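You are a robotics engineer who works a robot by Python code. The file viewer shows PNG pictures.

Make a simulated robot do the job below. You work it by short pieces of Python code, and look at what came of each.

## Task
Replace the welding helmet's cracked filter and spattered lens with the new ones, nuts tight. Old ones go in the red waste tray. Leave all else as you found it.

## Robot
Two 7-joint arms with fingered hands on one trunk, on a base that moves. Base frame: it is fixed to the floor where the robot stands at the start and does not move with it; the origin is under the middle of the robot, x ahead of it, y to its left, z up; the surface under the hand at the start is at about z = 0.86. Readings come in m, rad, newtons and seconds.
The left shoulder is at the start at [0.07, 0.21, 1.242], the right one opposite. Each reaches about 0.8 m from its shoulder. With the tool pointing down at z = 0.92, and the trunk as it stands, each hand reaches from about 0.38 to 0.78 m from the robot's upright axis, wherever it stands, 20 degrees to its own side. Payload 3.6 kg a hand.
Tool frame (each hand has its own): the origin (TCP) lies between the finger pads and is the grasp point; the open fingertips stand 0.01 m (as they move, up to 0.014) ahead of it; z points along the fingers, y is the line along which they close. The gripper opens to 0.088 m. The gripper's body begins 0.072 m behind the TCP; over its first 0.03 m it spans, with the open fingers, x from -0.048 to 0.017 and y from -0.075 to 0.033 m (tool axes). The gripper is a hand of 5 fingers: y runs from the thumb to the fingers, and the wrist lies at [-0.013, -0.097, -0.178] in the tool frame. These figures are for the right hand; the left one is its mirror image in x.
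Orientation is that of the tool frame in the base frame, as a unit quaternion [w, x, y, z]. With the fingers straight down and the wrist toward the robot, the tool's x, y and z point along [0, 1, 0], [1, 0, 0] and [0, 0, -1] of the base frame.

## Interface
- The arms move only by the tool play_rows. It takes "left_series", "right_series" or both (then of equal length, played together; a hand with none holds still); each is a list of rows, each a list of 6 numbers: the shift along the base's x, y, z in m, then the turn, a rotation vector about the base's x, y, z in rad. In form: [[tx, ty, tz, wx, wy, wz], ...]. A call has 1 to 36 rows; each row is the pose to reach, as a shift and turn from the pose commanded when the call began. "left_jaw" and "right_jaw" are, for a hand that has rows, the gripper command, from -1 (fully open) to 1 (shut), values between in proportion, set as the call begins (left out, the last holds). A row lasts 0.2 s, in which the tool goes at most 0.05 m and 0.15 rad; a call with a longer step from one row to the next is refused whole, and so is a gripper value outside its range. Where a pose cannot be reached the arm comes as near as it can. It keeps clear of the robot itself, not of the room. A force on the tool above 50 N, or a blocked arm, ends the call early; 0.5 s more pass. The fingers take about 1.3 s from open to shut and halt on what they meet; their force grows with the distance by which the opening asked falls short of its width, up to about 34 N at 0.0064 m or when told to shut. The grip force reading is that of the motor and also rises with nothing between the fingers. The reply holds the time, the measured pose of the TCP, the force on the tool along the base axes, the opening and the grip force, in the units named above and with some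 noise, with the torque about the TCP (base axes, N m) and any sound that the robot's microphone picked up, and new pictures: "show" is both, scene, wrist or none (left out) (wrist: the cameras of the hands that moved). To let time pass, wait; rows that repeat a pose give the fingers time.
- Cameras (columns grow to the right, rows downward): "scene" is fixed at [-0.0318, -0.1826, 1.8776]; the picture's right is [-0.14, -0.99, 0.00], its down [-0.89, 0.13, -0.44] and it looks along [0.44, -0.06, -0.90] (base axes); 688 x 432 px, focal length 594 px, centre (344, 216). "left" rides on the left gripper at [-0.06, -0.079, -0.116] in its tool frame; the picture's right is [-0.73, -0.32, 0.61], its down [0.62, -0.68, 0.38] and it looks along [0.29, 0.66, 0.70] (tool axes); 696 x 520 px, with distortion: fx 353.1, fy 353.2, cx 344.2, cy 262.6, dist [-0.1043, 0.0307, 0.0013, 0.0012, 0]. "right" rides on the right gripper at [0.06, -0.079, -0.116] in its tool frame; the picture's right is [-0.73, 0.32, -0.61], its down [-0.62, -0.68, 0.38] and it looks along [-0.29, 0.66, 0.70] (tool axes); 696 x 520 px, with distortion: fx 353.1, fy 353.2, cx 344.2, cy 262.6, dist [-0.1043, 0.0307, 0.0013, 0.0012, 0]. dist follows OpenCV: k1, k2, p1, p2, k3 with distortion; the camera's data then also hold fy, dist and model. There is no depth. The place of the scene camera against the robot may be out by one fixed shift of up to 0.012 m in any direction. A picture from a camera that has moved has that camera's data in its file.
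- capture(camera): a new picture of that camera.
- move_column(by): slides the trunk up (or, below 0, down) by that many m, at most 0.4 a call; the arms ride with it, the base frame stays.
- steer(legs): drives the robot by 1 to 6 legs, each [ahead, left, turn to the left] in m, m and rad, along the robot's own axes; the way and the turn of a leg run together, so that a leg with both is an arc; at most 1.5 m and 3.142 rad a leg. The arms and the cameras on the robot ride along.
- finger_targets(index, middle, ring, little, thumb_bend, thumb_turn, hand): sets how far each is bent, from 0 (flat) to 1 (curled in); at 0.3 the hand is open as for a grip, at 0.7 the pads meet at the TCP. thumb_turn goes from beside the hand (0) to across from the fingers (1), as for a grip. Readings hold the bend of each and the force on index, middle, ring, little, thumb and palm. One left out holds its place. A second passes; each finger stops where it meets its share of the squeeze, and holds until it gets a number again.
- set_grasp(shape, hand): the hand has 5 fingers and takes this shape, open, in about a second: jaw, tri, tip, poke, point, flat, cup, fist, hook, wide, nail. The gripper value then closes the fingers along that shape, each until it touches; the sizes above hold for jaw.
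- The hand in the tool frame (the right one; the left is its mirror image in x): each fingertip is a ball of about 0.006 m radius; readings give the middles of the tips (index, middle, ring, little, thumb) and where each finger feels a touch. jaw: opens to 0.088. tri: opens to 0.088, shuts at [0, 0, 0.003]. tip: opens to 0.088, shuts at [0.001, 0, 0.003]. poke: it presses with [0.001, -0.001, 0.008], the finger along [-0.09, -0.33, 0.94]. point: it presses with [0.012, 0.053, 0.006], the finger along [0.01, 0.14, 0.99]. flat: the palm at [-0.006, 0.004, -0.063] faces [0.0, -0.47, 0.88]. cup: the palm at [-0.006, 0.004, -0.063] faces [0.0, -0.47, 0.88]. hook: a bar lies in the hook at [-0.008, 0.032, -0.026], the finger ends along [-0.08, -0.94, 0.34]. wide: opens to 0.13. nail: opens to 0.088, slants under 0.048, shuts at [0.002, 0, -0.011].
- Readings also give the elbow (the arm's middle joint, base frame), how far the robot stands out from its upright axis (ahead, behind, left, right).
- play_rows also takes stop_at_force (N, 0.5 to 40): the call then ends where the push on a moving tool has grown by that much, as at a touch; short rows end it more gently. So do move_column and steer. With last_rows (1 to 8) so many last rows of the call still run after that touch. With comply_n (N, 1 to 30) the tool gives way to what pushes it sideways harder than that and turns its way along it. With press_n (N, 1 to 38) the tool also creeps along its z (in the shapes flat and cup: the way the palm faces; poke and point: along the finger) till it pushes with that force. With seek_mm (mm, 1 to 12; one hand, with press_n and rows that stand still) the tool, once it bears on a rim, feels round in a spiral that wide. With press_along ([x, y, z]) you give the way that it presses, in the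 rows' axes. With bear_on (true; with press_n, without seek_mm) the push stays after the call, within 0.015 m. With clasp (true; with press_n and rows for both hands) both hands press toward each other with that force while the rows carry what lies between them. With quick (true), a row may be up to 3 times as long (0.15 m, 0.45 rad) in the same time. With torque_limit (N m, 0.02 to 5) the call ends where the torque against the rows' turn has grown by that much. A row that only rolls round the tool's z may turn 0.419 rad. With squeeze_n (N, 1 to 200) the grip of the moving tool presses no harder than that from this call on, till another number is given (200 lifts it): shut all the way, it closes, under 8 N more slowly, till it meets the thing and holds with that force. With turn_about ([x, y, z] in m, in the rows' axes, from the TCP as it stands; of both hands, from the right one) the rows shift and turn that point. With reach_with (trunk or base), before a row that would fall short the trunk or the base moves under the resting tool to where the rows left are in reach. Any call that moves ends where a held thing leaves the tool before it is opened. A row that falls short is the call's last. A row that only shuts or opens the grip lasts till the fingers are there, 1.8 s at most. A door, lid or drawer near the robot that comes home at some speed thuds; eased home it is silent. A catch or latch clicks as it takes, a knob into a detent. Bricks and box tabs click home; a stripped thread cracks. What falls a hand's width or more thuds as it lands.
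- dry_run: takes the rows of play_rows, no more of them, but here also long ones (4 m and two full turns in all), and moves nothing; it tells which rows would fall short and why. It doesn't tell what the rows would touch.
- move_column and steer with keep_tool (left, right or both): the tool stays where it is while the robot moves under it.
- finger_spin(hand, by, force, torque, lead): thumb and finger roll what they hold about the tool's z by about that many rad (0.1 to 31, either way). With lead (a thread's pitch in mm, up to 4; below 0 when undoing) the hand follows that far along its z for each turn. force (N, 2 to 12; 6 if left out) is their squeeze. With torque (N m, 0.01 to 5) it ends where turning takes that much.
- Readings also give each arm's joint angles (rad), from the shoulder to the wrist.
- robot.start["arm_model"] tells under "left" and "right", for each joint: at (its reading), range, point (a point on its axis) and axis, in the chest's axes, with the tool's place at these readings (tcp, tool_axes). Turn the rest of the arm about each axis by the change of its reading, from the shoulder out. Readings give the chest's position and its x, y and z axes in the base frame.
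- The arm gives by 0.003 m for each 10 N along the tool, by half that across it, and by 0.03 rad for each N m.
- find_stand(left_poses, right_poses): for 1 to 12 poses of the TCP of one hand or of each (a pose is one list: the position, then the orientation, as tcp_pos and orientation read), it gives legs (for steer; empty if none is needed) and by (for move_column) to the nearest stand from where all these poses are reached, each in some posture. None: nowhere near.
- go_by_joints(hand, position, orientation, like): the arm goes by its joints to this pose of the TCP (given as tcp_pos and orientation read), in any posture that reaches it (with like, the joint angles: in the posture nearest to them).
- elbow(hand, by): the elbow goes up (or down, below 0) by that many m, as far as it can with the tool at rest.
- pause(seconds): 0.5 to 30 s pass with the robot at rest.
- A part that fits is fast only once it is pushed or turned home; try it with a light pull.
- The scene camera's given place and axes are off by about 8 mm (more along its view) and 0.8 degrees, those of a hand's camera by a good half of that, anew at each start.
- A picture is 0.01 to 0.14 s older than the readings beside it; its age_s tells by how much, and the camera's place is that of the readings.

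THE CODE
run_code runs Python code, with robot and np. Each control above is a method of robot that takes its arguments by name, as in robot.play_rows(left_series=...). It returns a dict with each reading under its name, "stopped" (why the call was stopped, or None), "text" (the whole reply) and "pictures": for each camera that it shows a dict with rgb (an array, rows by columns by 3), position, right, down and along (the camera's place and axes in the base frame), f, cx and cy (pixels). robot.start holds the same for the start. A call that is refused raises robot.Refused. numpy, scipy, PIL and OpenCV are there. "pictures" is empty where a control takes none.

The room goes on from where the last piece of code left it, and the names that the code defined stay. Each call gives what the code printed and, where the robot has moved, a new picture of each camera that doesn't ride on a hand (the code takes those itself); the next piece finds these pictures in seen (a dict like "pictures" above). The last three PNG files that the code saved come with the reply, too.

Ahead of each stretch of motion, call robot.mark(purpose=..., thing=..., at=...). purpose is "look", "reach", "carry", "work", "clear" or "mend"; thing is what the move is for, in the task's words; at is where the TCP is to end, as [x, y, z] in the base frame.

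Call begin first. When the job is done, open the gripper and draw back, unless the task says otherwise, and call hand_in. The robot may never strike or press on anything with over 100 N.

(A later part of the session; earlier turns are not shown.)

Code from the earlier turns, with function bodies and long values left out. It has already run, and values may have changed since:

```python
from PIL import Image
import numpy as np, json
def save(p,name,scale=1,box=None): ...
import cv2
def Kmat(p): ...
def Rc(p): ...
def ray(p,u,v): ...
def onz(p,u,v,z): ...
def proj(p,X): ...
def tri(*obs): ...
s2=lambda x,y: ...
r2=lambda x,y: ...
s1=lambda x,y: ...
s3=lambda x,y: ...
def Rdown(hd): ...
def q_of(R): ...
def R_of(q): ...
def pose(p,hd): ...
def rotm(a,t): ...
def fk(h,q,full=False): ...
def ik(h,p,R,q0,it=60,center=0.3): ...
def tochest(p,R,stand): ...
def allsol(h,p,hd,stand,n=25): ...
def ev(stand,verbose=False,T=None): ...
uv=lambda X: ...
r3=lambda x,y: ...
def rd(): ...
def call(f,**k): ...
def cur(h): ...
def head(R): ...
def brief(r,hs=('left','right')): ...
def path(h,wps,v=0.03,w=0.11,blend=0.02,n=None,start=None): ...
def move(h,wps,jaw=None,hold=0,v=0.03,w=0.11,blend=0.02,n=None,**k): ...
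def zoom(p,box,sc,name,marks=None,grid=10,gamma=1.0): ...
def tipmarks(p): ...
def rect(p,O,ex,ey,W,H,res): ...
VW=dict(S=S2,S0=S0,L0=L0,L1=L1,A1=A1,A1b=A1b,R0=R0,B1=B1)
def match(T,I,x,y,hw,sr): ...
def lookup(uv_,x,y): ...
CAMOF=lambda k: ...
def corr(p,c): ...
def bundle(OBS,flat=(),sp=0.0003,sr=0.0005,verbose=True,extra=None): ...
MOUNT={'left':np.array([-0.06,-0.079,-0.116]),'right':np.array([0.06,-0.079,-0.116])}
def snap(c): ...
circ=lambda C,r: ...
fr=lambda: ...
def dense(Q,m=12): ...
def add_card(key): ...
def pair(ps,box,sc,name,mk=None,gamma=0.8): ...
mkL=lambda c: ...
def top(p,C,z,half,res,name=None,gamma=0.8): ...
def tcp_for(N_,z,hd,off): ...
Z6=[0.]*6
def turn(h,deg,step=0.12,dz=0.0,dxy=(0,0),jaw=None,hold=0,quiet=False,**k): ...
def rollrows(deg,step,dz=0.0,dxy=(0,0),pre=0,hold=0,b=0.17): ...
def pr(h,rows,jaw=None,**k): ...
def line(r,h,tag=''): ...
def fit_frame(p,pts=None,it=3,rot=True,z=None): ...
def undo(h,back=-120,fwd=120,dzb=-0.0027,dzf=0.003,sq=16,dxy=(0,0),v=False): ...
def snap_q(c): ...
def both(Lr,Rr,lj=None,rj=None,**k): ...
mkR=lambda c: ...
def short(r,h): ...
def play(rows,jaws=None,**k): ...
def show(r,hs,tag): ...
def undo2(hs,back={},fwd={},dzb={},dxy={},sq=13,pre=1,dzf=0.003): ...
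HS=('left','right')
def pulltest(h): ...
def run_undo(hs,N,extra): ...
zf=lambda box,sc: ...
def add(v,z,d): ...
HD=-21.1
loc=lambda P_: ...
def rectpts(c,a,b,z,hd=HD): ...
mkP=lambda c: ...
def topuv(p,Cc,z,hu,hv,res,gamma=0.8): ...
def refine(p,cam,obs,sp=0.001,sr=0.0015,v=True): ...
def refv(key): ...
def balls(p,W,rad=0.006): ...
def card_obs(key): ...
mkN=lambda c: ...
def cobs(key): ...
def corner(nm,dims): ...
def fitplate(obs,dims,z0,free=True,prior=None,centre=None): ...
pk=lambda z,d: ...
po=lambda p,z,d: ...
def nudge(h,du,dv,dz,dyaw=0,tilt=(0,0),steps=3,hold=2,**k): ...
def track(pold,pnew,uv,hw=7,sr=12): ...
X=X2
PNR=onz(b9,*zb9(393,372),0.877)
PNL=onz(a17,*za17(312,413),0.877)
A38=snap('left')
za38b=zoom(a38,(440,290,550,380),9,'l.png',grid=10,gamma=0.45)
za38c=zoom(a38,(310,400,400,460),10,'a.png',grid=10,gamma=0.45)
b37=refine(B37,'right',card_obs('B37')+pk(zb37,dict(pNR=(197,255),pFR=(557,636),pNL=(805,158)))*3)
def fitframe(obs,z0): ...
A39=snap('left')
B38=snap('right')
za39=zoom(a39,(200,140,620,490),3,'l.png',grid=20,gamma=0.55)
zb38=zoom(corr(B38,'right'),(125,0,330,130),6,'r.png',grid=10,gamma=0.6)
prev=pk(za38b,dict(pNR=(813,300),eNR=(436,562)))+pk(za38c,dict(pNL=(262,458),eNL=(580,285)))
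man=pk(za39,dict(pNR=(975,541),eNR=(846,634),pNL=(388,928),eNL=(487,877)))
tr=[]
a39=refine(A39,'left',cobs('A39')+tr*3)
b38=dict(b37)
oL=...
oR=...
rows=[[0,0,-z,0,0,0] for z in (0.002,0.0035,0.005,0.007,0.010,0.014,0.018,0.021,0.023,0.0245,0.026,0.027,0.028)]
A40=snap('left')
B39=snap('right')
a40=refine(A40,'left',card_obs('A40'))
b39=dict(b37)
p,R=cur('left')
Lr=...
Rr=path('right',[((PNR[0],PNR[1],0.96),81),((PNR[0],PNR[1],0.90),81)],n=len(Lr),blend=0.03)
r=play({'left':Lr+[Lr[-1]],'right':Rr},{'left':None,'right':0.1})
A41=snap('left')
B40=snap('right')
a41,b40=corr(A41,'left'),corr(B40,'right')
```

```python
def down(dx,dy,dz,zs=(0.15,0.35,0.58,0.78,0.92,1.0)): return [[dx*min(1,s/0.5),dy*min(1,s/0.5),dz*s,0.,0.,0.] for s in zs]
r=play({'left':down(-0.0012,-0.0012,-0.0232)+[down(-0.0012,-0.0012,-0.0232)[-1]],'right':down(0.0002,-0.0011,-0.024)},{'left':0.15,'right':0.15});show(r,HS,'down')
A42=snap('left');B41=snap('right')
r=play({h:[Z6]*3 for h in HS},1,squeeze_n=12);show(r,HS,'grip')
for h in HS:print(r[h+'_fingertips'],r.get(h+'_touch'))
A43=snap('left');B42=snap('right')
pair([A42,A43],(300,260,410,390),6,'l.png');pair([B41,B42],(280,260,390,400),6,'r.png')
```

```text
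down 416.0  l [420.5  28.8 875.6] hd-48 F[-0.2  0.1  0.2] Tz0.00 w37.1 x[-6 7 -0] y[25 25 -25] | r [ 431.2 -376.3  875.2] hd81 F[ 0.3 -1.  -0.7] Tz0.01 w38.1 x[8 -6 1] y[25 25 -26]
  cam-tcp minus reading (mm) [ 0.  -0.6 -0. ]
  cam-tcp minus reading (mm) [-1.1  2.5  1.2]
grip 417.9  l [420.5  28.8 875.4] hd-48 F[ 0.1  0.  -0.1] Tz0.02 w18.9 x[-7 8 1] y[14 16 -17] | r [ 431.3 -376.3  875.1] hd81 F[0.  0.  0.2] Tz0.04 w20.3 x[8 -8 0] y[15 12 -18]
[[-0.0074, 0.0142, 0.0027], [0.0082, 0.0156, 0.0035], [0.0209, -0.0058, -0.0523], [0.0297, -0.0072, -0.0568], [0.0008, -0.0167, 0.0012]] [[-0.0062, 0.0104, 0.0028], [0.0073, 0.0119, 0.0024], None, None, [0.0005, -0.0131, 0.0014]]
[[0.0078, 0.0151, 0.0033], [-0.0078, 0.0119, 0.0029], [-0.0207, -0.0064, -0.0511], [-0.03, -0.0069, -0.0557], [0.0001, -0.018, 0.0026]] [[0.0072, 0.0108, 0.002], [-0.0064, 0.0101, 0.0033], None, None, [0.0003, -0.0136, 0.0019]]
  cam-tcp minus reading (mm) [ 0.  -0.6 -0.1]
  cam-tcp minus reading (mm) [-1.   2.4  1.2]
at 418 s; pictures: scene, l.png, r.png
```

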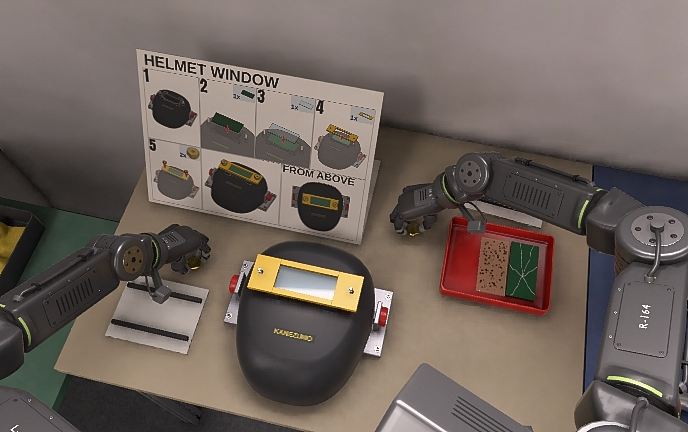

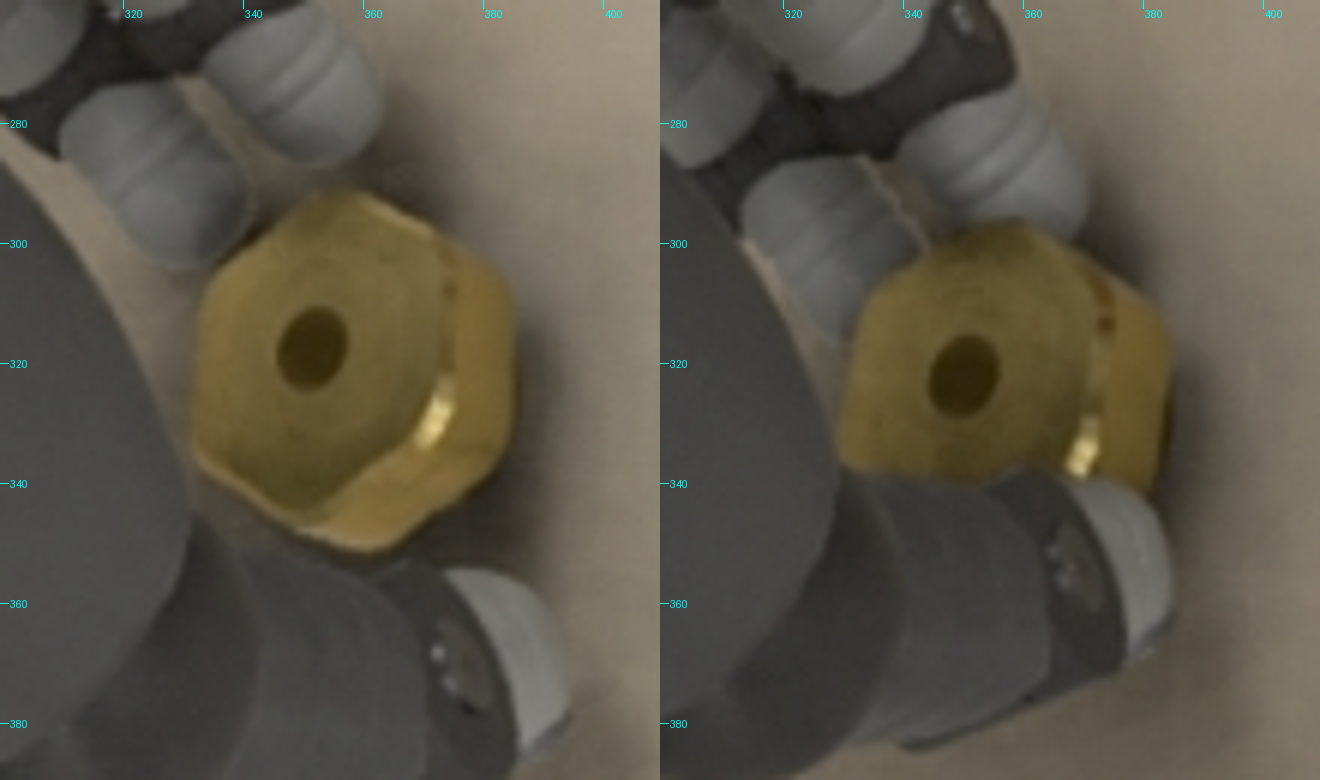

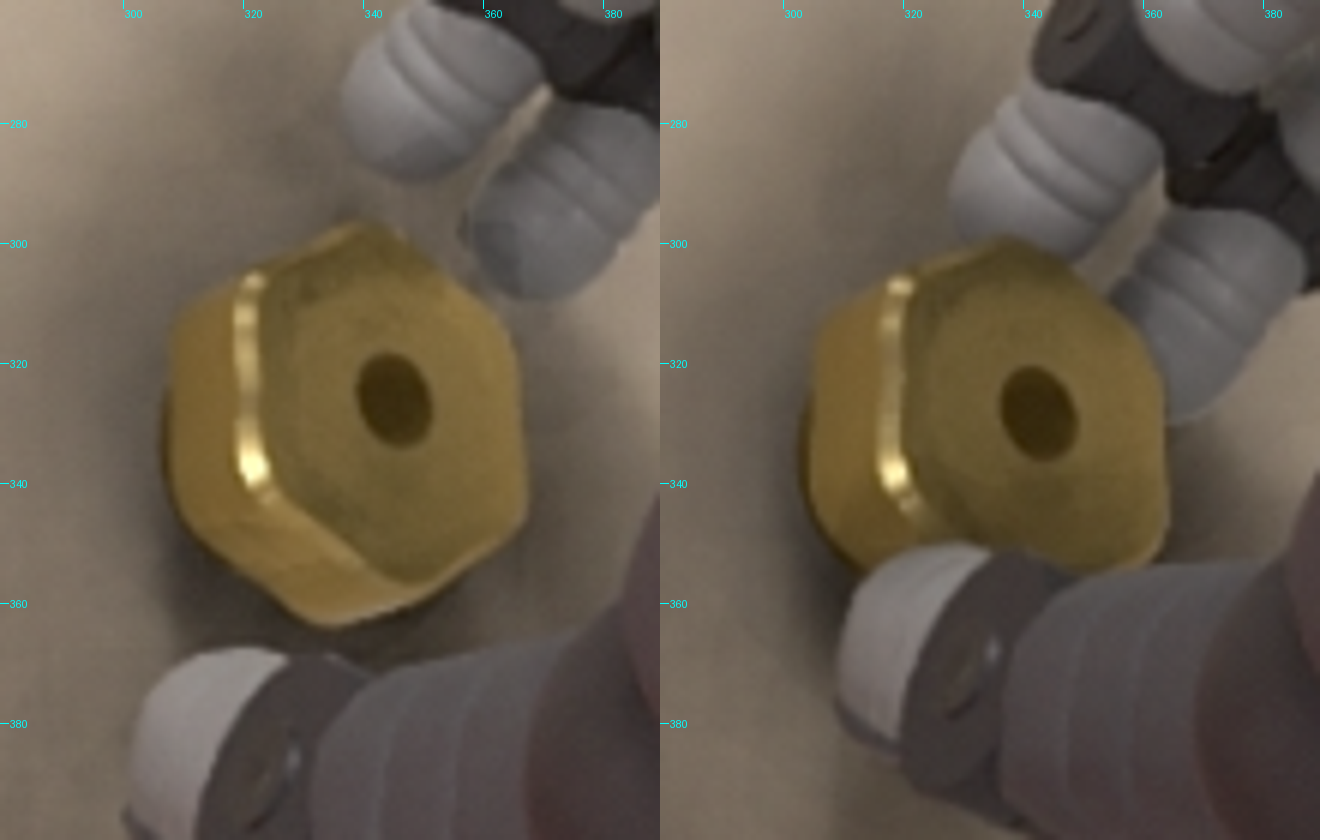

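```python
import inspect
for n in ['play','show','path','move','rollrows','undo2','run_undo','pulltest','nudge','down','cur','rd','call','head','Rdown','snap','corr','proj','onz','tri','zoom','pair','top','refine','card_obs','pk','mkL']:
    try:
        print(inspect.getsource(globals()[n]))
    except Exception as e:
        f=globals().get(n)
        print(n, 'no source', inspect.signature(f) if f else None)
print({k:np.round(v,4).tolist() for k,v in X.items()})
```

```text
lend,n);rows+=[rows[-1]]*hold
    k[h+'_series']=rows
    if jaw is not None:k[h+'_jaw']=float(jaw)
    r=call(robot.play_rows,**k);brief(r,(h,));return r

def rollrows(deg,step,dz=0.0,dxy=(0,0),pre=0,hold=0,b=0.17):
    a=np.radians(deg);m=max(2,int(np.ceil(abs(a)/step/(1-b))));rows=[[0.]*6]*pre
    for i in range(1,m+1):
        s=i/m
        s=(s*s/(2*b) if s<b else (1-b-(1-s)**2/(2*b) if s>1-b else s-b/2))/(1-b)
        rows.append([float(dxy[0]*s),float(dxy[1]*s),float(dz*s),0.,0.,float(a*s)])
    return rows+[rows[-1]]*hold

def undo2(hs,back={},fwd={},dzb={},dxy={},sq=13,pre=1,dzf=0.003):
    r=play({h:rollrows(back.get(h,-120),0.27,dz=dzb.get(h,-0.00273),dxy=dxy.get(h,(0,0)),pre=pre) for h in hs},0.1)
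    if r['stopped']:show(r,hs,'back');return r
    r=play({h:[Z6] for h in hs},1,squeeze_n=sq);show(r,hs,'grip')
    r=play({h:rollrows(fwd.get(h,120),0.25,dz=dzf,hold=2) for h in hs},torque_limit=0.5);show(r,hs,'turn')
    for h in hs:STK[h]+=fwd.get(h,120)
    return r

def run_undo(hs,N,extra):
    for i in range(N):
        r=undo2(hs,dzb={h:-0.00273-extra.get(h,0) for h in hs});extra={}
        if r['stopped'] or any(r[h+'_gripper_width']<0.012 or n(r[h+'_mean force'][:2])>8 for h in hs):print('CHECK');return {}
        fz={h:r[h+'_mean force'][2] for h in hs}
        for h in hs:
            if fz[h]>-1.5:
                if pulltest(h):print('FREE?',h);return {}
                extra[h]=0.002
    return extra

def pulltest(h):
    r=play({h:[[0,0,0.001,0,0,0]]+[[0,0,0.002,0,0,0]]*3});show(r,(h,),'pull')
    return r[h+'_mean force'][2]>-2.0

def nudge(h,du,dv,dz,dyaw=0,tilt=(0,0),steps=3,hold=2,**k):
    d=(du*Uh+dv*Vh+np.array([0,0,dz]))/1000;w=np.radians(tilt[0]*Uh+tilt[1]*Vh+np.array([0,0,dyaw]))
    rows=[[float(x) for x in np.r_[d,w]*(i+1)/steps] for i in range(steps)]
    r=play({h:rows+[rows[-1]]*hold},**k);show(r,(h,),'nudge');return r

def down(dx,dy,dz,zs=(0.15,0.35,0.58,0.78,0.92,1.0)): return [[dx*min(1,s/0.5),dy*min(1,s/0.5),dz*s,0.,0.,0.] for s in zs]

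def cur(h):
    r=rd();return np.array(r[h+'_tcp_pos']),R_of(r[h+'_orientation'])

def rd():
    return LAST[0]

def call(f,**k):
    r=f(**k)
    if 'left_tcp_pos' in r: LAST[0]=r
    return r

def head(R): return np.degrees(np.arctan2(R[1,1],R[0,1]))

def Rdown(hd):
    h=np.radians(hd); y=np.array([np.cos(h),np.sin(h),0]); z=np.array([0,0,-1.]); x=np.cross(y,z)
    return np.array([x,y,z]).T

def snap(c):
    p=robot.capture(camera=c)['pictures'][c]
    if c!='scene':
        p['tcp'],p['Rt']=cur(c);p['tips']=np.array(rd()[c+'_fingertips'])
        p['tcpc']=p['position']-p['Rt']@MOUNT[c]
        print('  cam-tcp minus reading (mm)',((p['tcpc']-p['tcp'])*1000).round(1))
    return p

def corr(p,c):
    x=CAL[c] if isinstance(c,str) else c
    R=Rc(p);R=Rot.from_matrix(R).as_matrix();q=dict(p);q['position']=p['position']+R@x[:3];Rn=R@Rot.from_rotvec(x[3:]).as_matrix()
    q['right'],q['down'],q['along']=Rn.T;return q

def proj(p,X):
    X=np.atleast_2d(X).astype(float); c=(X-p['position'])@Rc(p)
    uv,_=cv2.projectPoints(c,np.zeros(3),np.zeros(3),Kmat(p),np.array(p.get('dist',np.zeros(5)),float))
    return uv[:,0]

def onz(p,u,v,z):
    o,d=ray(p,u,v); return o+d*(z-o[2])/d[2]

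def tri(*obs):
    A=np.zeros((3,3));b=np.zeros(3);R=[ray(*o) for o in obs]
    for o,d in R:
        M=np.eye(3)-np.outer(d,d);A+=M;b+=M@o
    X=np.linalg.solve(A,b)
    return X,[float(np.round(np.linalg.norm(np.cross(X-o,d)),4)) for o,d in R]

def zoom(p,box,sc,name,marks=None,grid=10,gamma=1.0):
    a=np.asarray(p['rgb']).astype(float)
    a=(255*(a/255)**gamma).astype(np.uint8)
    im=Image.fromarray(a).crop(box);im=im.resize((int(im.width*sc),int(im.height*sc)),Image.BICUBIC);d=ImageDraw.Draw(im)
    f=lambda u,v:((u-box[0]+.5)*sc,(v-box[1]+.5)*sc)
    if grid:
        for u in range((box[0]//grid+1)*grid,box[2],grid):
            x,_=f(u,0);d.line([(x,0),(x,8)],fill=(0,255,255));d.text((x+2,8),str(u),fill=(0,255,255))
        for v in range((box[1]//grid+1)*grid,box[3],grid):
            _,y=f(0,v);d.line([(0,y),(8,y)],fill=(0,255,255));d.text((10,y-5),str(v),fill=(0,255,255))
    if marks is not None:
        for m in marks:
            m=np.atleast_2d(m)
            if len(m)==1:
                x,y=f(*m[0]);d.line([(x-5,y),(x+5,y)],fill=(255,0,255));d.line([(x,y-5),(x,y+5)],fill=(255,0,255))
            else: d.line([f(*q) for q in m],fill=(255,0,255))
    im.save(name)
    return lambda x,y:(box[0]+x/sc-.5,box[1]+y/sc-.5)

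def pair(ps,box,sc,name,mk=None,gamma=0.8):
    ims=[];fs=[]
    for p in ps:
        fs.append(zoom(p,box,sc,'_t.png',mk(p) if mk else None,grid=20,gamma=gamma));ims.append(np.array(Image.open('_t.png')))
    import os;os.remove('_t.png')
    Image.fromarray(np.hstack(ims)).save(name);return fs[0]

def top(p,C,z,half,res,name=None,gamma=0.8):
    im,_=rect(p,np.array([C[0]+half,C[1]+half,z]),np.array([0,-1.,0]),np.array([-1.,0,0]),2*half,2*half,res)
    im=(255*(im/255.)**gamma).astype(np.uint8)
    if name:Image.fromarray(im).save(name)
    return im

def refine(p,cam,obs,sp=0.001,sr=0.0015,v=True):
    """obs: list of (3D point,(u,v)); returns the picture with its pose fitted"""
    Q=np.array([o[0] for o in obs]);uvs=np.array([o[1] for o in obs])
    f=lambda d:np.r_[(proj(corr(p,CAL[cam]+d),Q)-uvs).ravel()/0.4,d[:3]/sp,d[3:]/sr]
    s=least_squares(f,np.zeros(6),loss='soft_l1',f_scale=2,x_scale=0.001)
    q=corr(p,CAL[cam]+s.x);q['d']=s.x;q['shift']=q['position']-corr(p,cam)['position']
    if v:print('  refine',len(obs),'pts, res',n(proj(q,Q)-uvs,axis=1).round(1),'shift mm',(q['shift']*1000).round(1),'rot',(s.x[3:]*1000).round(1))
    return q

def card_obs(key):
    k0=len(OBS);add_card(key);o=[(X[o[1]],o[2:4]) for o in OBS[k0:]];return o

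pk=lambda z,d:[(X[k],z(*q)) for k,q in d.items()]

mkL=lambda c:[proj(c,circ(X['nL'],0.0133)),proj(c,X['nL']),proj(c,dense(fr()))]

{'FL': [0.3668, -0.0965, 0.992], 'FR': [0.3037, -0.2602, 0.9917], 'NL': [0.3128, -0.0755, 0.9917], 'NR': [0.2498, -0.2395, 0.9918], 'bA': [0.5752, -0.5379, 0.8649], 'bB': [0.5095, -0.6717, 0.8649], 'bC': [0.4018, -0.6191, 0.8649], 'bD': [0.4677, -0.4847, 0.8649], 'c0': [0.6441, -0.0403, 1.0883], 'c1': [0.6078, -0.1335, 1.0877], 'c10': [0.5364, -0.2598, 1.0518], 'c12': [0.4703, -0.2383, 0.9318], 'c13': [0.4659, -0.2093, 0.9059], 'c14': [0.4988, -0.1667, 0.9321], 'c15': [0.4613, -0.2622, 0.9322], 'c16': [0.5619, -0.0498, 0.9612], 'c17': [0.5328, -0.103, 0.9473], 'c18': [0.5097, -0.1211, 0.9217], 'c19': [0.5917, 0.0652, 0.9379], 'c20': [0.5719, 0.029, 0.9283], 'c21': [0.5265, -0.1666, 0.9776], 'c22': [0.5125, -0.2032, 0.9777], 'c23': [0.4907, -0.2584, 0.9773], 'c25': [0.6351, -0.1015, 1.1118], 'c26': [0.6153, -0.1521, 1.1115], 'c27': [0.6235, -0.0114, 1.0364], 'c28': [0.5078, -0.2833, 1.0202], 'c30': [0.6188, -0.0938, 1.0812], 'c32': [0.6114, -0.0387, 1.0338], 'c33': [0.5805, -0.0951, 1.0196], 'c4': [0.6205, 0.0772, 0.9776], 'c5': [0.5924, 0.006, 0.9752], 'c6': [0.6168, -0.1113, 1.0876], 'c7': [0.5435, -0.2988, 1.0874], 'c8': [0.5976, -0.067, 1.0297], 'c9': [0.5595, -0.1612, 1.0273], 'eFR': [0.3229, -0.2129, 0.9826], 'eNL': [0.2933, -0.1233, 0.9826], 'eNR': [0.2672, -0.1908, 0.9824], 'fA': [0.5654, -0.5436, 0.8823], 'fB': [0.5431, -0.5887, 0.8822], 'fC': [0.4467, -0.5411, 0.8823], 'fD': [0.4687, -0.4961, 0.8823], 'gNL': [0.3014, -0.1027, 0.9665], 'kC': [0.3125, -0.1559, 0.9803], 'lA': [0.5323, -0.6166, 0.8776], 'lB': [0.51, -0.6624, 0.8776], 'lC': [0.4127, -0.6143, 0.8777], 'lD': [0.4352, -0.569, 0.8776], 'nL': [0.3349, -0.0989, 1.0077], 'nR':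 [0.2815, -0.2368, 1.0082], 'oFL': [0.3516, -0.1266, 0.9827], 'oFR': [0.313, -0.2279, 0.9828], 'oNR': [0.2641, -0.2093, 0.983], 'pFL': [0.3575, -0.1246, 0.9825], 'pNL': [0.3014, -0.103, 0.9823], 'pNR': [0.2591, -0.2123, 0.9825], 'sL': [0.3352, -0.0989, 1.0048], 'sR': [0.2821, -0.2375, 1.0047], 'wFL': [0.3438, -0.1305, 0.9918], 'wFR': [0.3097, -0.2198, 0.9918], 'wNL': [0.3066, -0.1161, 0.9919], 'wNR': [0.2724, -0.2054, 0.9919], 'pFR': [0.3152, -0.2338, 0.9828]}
at 418 s; pictures: none, as the robot has not moved
```

```python
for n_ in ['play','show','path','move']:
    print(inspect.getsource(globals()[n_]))
print(type(n), n)
r=rd()
for h in HS:
    print(h,np.round(r[h+'_tcp_pos'],4),round(head(R_of(r[h+'_orientation'])),1),r[h+'_gripper_width'],np.round(r[h+'_fingertips'],4).tolist())
print([k for k in r.keys()])
S=snap('scene');Image.fromarray(np.asarray(S['rgb'])).resize((1376,864),Image.BICUBIC).save('s.png')
A=snap('left');B=snap('right')
Image.fromarray(np.hstack([np.asarray(A['rgb']),np.asarray(B['rgb'])])).save('ab.png')
```

```text
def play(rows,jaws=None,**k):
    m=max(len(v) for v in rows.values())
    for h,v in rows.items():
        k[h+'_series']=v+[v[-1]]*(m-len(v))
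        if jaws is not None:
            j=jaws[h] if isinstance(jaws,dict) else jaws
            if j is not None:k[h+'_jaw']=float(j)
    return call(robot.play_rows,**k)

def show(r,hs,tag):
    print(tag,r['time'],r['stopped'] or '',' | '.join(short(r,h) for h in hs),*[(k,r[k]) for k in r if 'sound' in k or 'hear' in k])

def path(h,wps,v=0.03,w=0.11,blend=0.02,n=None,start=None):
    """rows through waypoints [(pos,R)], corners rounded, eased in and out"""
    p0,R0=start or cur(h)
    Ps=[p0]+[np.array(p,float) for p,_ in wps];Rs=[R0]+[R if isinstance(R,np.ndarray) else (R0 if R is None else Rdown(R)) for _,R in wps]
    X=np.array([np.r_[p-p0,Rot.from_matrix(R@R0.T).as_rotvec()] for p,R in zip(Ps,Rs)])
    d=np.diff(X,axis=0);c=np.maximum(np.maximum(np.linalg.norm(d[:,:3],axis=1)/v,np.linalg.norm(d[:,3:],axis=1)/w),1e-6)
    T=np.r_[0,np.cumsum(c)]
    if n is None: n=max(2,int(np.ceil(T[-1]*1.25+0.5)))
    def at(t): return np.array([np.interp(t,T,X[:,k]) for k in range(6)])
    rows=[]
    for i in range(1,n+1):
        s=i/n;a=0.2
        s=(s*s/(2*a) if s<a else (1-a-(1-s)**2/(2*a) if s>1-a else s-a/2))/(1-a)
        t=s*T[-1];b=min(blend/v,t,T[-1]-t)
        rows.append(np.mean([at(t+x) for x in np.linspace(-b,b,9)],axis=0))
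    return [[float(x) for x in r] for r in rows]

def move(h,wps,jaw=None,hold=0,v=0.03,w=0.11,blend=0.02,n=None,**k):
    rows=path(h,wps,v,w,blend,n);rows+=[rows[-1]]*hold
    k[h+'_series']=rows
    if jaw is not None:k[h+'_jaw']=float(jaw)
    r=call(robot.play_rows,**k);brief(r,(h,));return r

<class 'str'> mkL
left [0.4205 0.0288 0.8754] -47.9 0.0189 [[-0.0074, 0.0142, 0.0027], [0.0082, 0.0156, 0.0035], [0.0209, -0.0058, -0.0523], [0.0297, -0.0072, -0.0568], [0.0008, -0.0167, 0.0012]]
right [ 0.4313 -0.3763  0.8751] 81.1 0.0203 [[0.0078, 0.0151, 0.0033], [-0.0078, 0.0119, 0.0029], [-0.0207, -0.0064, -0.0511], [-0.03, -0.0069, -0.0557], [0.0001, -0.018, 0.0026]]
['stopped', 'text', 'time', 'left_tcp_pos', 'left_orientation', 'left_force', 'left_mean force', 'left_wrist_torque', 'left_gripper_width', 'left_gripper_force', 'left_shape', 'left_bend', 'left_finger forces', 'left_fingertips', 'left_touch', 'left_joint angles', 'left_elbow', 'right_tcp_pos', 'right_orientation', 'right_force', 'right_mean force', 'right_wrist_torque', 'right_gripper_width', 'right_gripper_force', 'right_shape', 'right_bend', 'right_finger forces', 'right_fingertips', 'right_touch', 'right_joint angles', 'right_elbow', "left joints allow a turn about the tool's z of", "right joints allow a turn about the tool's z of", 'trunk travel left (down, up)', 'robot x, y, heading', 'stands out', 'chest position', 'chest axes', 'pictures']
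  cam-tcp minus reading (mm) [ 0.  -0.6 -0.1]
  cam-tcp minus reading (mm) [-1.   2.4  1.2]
at 418 s; pictures: s.png, ab.png
```

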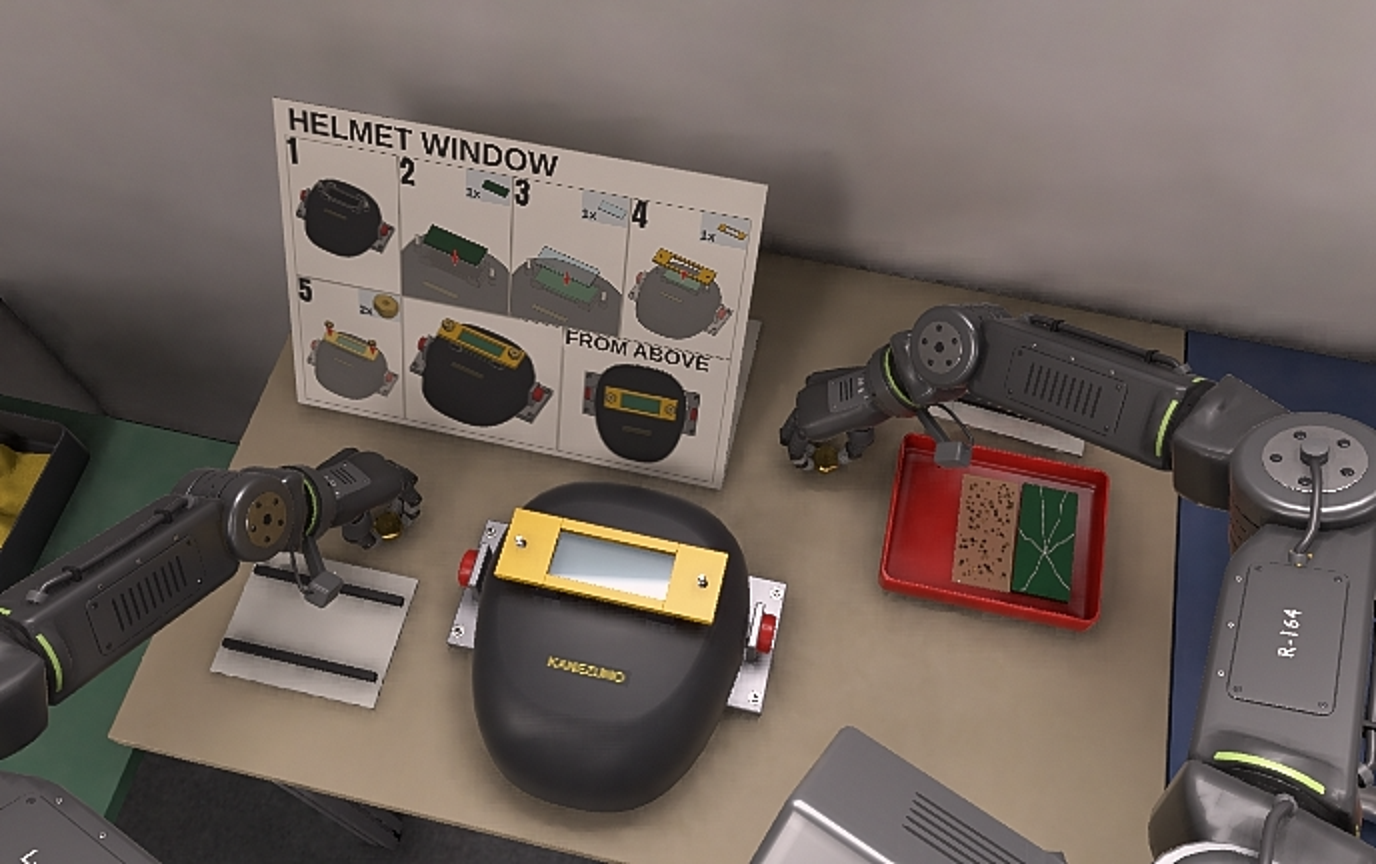

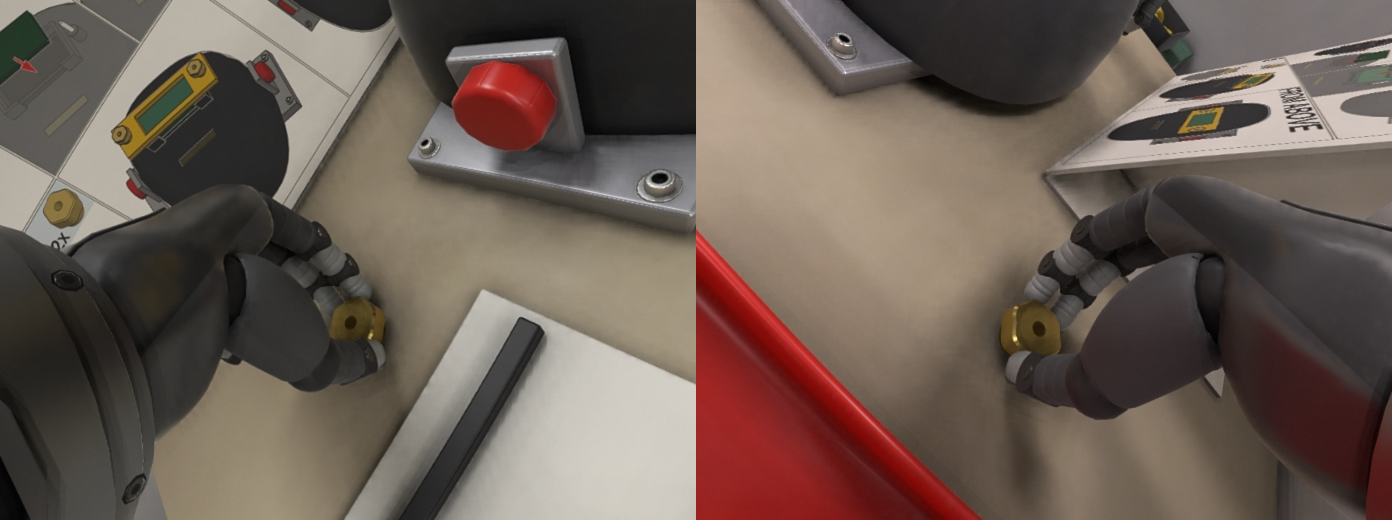

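```python
n=np.linalg.norm
zA=zoom(A,(315,285,405,365),9,'a.png',gamma=0.7);zB=zoom(B,(295,290,385,370),9,'b.png',gamma=0.7)
Image.fromarray(np.hstack([np.array(Image.open('a.png')),np.array(Image.open('b.png'))])).save('ab.png')
import os;os.remove('a.png');os.remove('b.png')
NT={}
for h,p,uv in (('left',A,(350.3,322)),('right',B,(342.7,328))):
    c=corr(p,h)
    for z in (0.876,0.877,0.878):
        P=onz(c,*uv,z);print(h,z,P.round(4),'tool(mm)',(p['Rt'].T@(P-p['tcpc'])*1000).round(1))
    NT[h]=p['Rt'].T@(onz(c,*uv,0.877)-p['tcpc'])
    print(np.round(p['Rt'],3))
ST={'left':np.array([0.3351,-0.0989,1.0046]),'right':np.array([0.2818,-0.2373,1.0046])}
H0={'left':9,'right':127}
def over(h,z,hd=None):
    R=Rdown(H0[h] if hd is None else hd);o=R@NT[h];return np.array([ST[h][0]-o[0],ST[h][1]-o[1],z])
wl=[((0.4205,0.0288,0.905),None),((0.412,0.02,0.985),-36),((0.385,-0.02,1.042),-18),(over('left',1.045)+[0.008,0.012,0],7),(over('left',1.028),9)]
wr=[((0.4313,-0.3763,0.905),None),((0.415,-0.362,0.985),90),((0.37,-0.32,1.042),103),(over('right',1.045)+[0.011,-0.01,0],125),(over('right',1.028),127)]
rl=path('left',wl,n=18,blend=0.015);rr=path('right',wr,n=18,blend=0.015)
print(np.abs(np.diff(np.array(rl),axis=0)).max(0).round(3),np.abs(np.diff(np.array(rr),axis=0)).max(0).round(3))
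print(robot.dry_run(left_series=rl,right_series=rr)['text'])
```

```text
left 0.876 [0.4222 0.0293 0.876 ] tool(mm) [ 2.   0.3 -0.7]
left 0.877 [0.4214 0.0295 0.877 ] tool(mm) [ 1.5 -0.3 -1.7]
left 0.878 [0.4206 0.0296 0.878 ] tool(mm) [ 1.  -1.  -2.7]
[[ 0.742  0.67  -0.001]
 [ 0.67  -0.742  0.004]
 [ 0.001 -0.004 -1.   ]]
right 0.876 [ 0.4296 -0.3741  0.876 ] tool(mm) [ 0.7 -0.3  0.3]
right 0.877 [ 0.4289 -0.3747  0.877 ] tool(mm) [ 1.3 -1.  -0.7]
right 0.878 [ 0.4283 -0.3753  0.878 ] tool(mm) [ 1.8 -1.7 -1.7]
[[-0.988  0.156 -0.   ]
 [ 0.156  0.988 -0.002]
 [-0.    -0.002 -1.   ]]
[0.008 0.013 0.023 0.001 0.001 0.086] [0.016 0.016 0.022 0.001 0.    0.081]
every row is in reach
left fingertips at the last pose, as now bent (base frame): [[0.349, -0.105, 1.026], [0.348, -0.09, 1.026], [0.325, -0.081, 1.081], [0.322, -0.072, 1.086], [0.317, -0.102, 1.027]]
right fingertips at the last pose, as now bent (base frame): [[0.266, -0.229, 1.025], [0.28, -0.221, 1.025], [0.301, -0.229, 1.079], [0.31, -0.224, 1.084], [0.293, -0.251, 1.026]]
at 418 s; pictures: scene, ab.png
```

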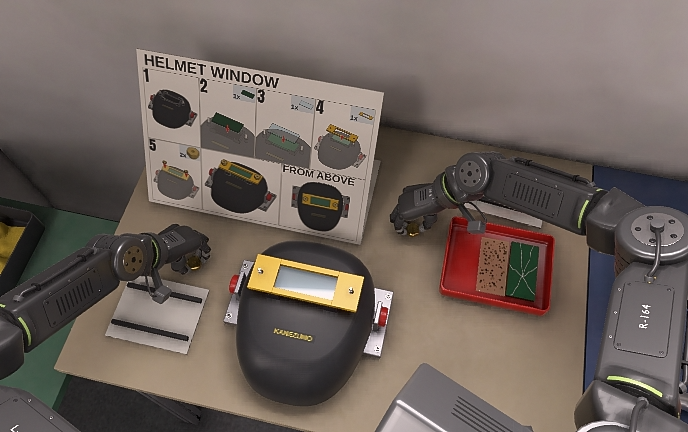

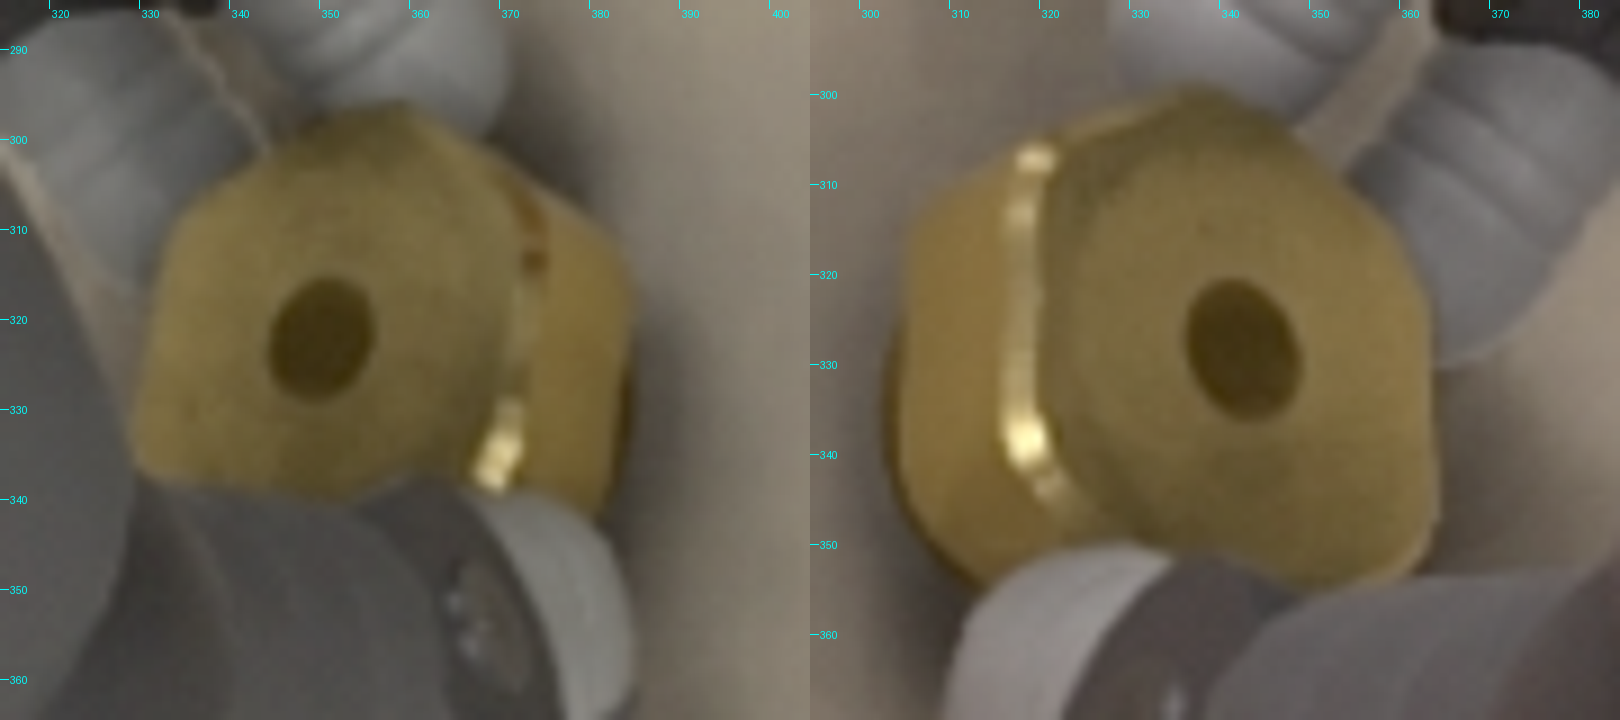

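```python
NT['left']=np.array([0.0015,-0.0003,-0.0017]);NT['right']=np.array([0.0018,-0.0017,-0.0018])
wl=[((0.4205,0.0288,0.905),None),((0.412,0.02,0.985),-36),((0.385,-0.02,1.045),-18),(over('left',1.048)+[0.008,0.012,0],6),(over('left',1.040),9)]
wr=[((0.4313,-0.3763,0.905),None),((0.415,-0.362,0.985),90),((0.37,-0.32,1.045),103),(over('right',1.048)+[0.011,-0.01,0],124),(over('right',1.040),127)]
rl=path('left',wl,n=18,blend=0.015);rr=path('right',wr,n=18,blend=0.015)
robot.mark(purpose='carry',thing='nuts',at=[float(x) for x in over('left',1.0075)])
r=play({'left':rl+[rl[-1]]*2,'right':rr+[rr[-1]]*2});show(r,HS,'carry')
A=snap('left');B=snap('right');VW['A44']=A;VW['B43']=B
Image.fromarray(np.hstack([np.asarray(A['rgb']),np.asarray(B['rgb'])])).save('ab.png')
def mkS(c,h):
    return [proj(c,ST[h]),proj(c,dense(fr()))]
zA=zoom(A,(300,270,480,450),5,'a.png',mkS(corr(A,'left'),'left'),gamma=0.7);zB=zoom(B,(220,270,400,450),5,'b.png',mkS(corr(B,'right'),'right'),gamma=0.7)
```

```text
carry 422.6  l [ 332.8 -100.8 1041.7] hd9 F[-0.3 -0.2 -0.5] Tz-0.03 w18.6 x[-7 7 -0] y[14 15 -17] | r [ 282.4 -236.7 1040.8] hd127 F[ 0.1 -0.3 -0.6] Tz0.00 w17.3 x[8 -7 -0] y[15 13 -18]
  cam-tcp minus reading (mm) [ 2.5 -1.3 -0.2]
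  cam-tcp minus reading (mm) [ 0.6  1.8 -0.6]
at 423 s; pictures: scene, ab.png, a.png, b.png
```

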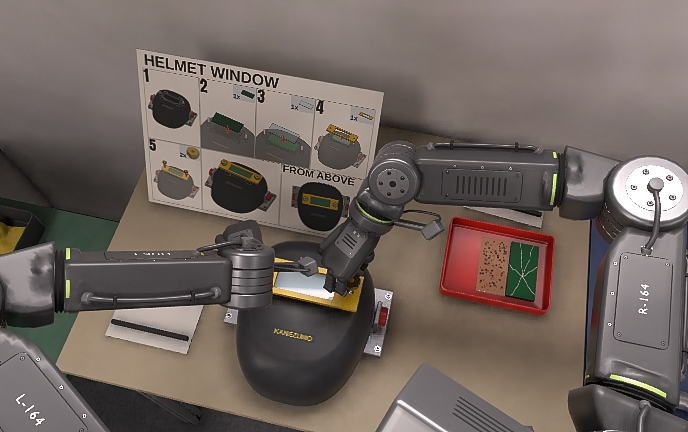

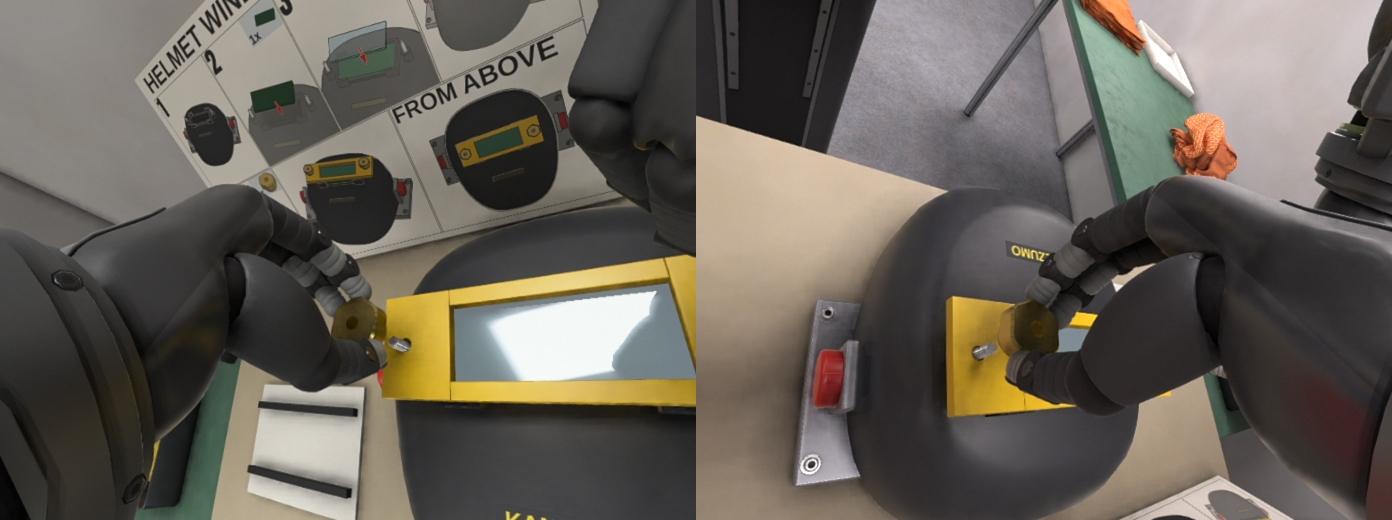

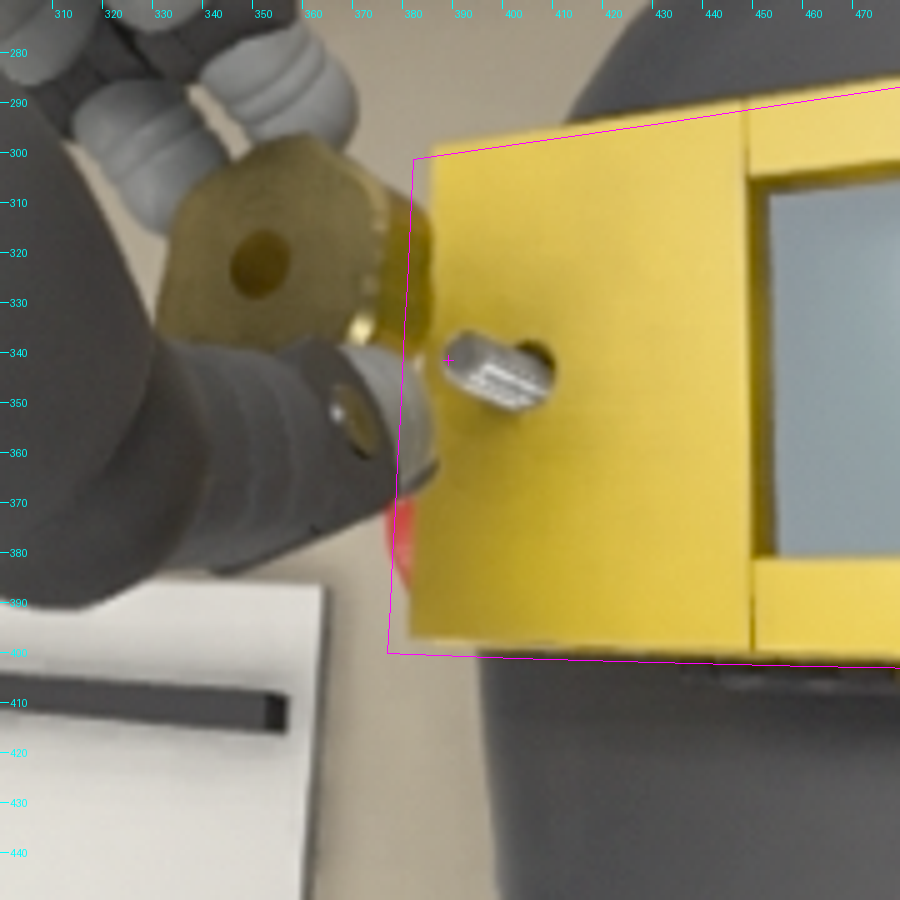

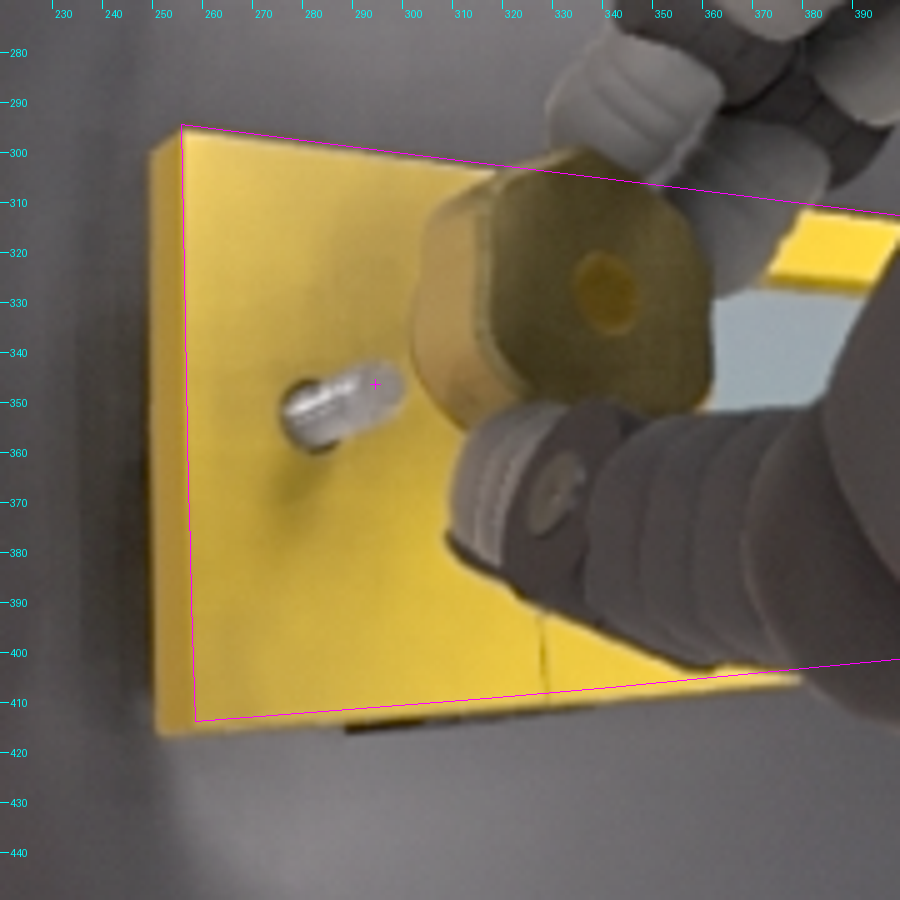

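```python
def avg(c,N=10):
    ps=[robot.capture(camera=c)['pictures'][c] for _ in range(N)]
    q=dict(ps[0]);q['rgb']=np.mean([np.asarray(p['rgb']).astype(float) for p in ps],axis=0).round().astype(np.uint8)
    for k in ('position','right','down','along'):
        a=np.array([p[k] for p in ps],float);q[k]=a.mean(0)
        if k=='position':print(c,'pos sd mm',(a.std(0)*1000).round(2))
    q['tcp'],q['Rt']=cur(c);q['tcpc']=q['position']-q['Rt']@MOUNT[c]
    print('  tcpc',(q['tcpc']*1000).round(1),'reading',(q['tcp']*1000).round(1))
    return q
A=avg('left');B=avg('right')
zA=zoom(A,(325,290,425,370),9,'a.png',gamma=0.8);zB=zoom(B,(268,292,368,372),9,'b.png',gamma=0.8)
```

```text
left pos sd mm [0. 0. 0.]
  tcpc [ 335.3 -102.1 1041.5] reading [ 332.8 -100.8 1041.7]
right pos sd mm [0. 0. 0.]
  tcpc [ 283.  -234.9 1040.2] reading [ 282.4 -236.7 1040.8]
at 423 s; pictures: a.png, b.png
```

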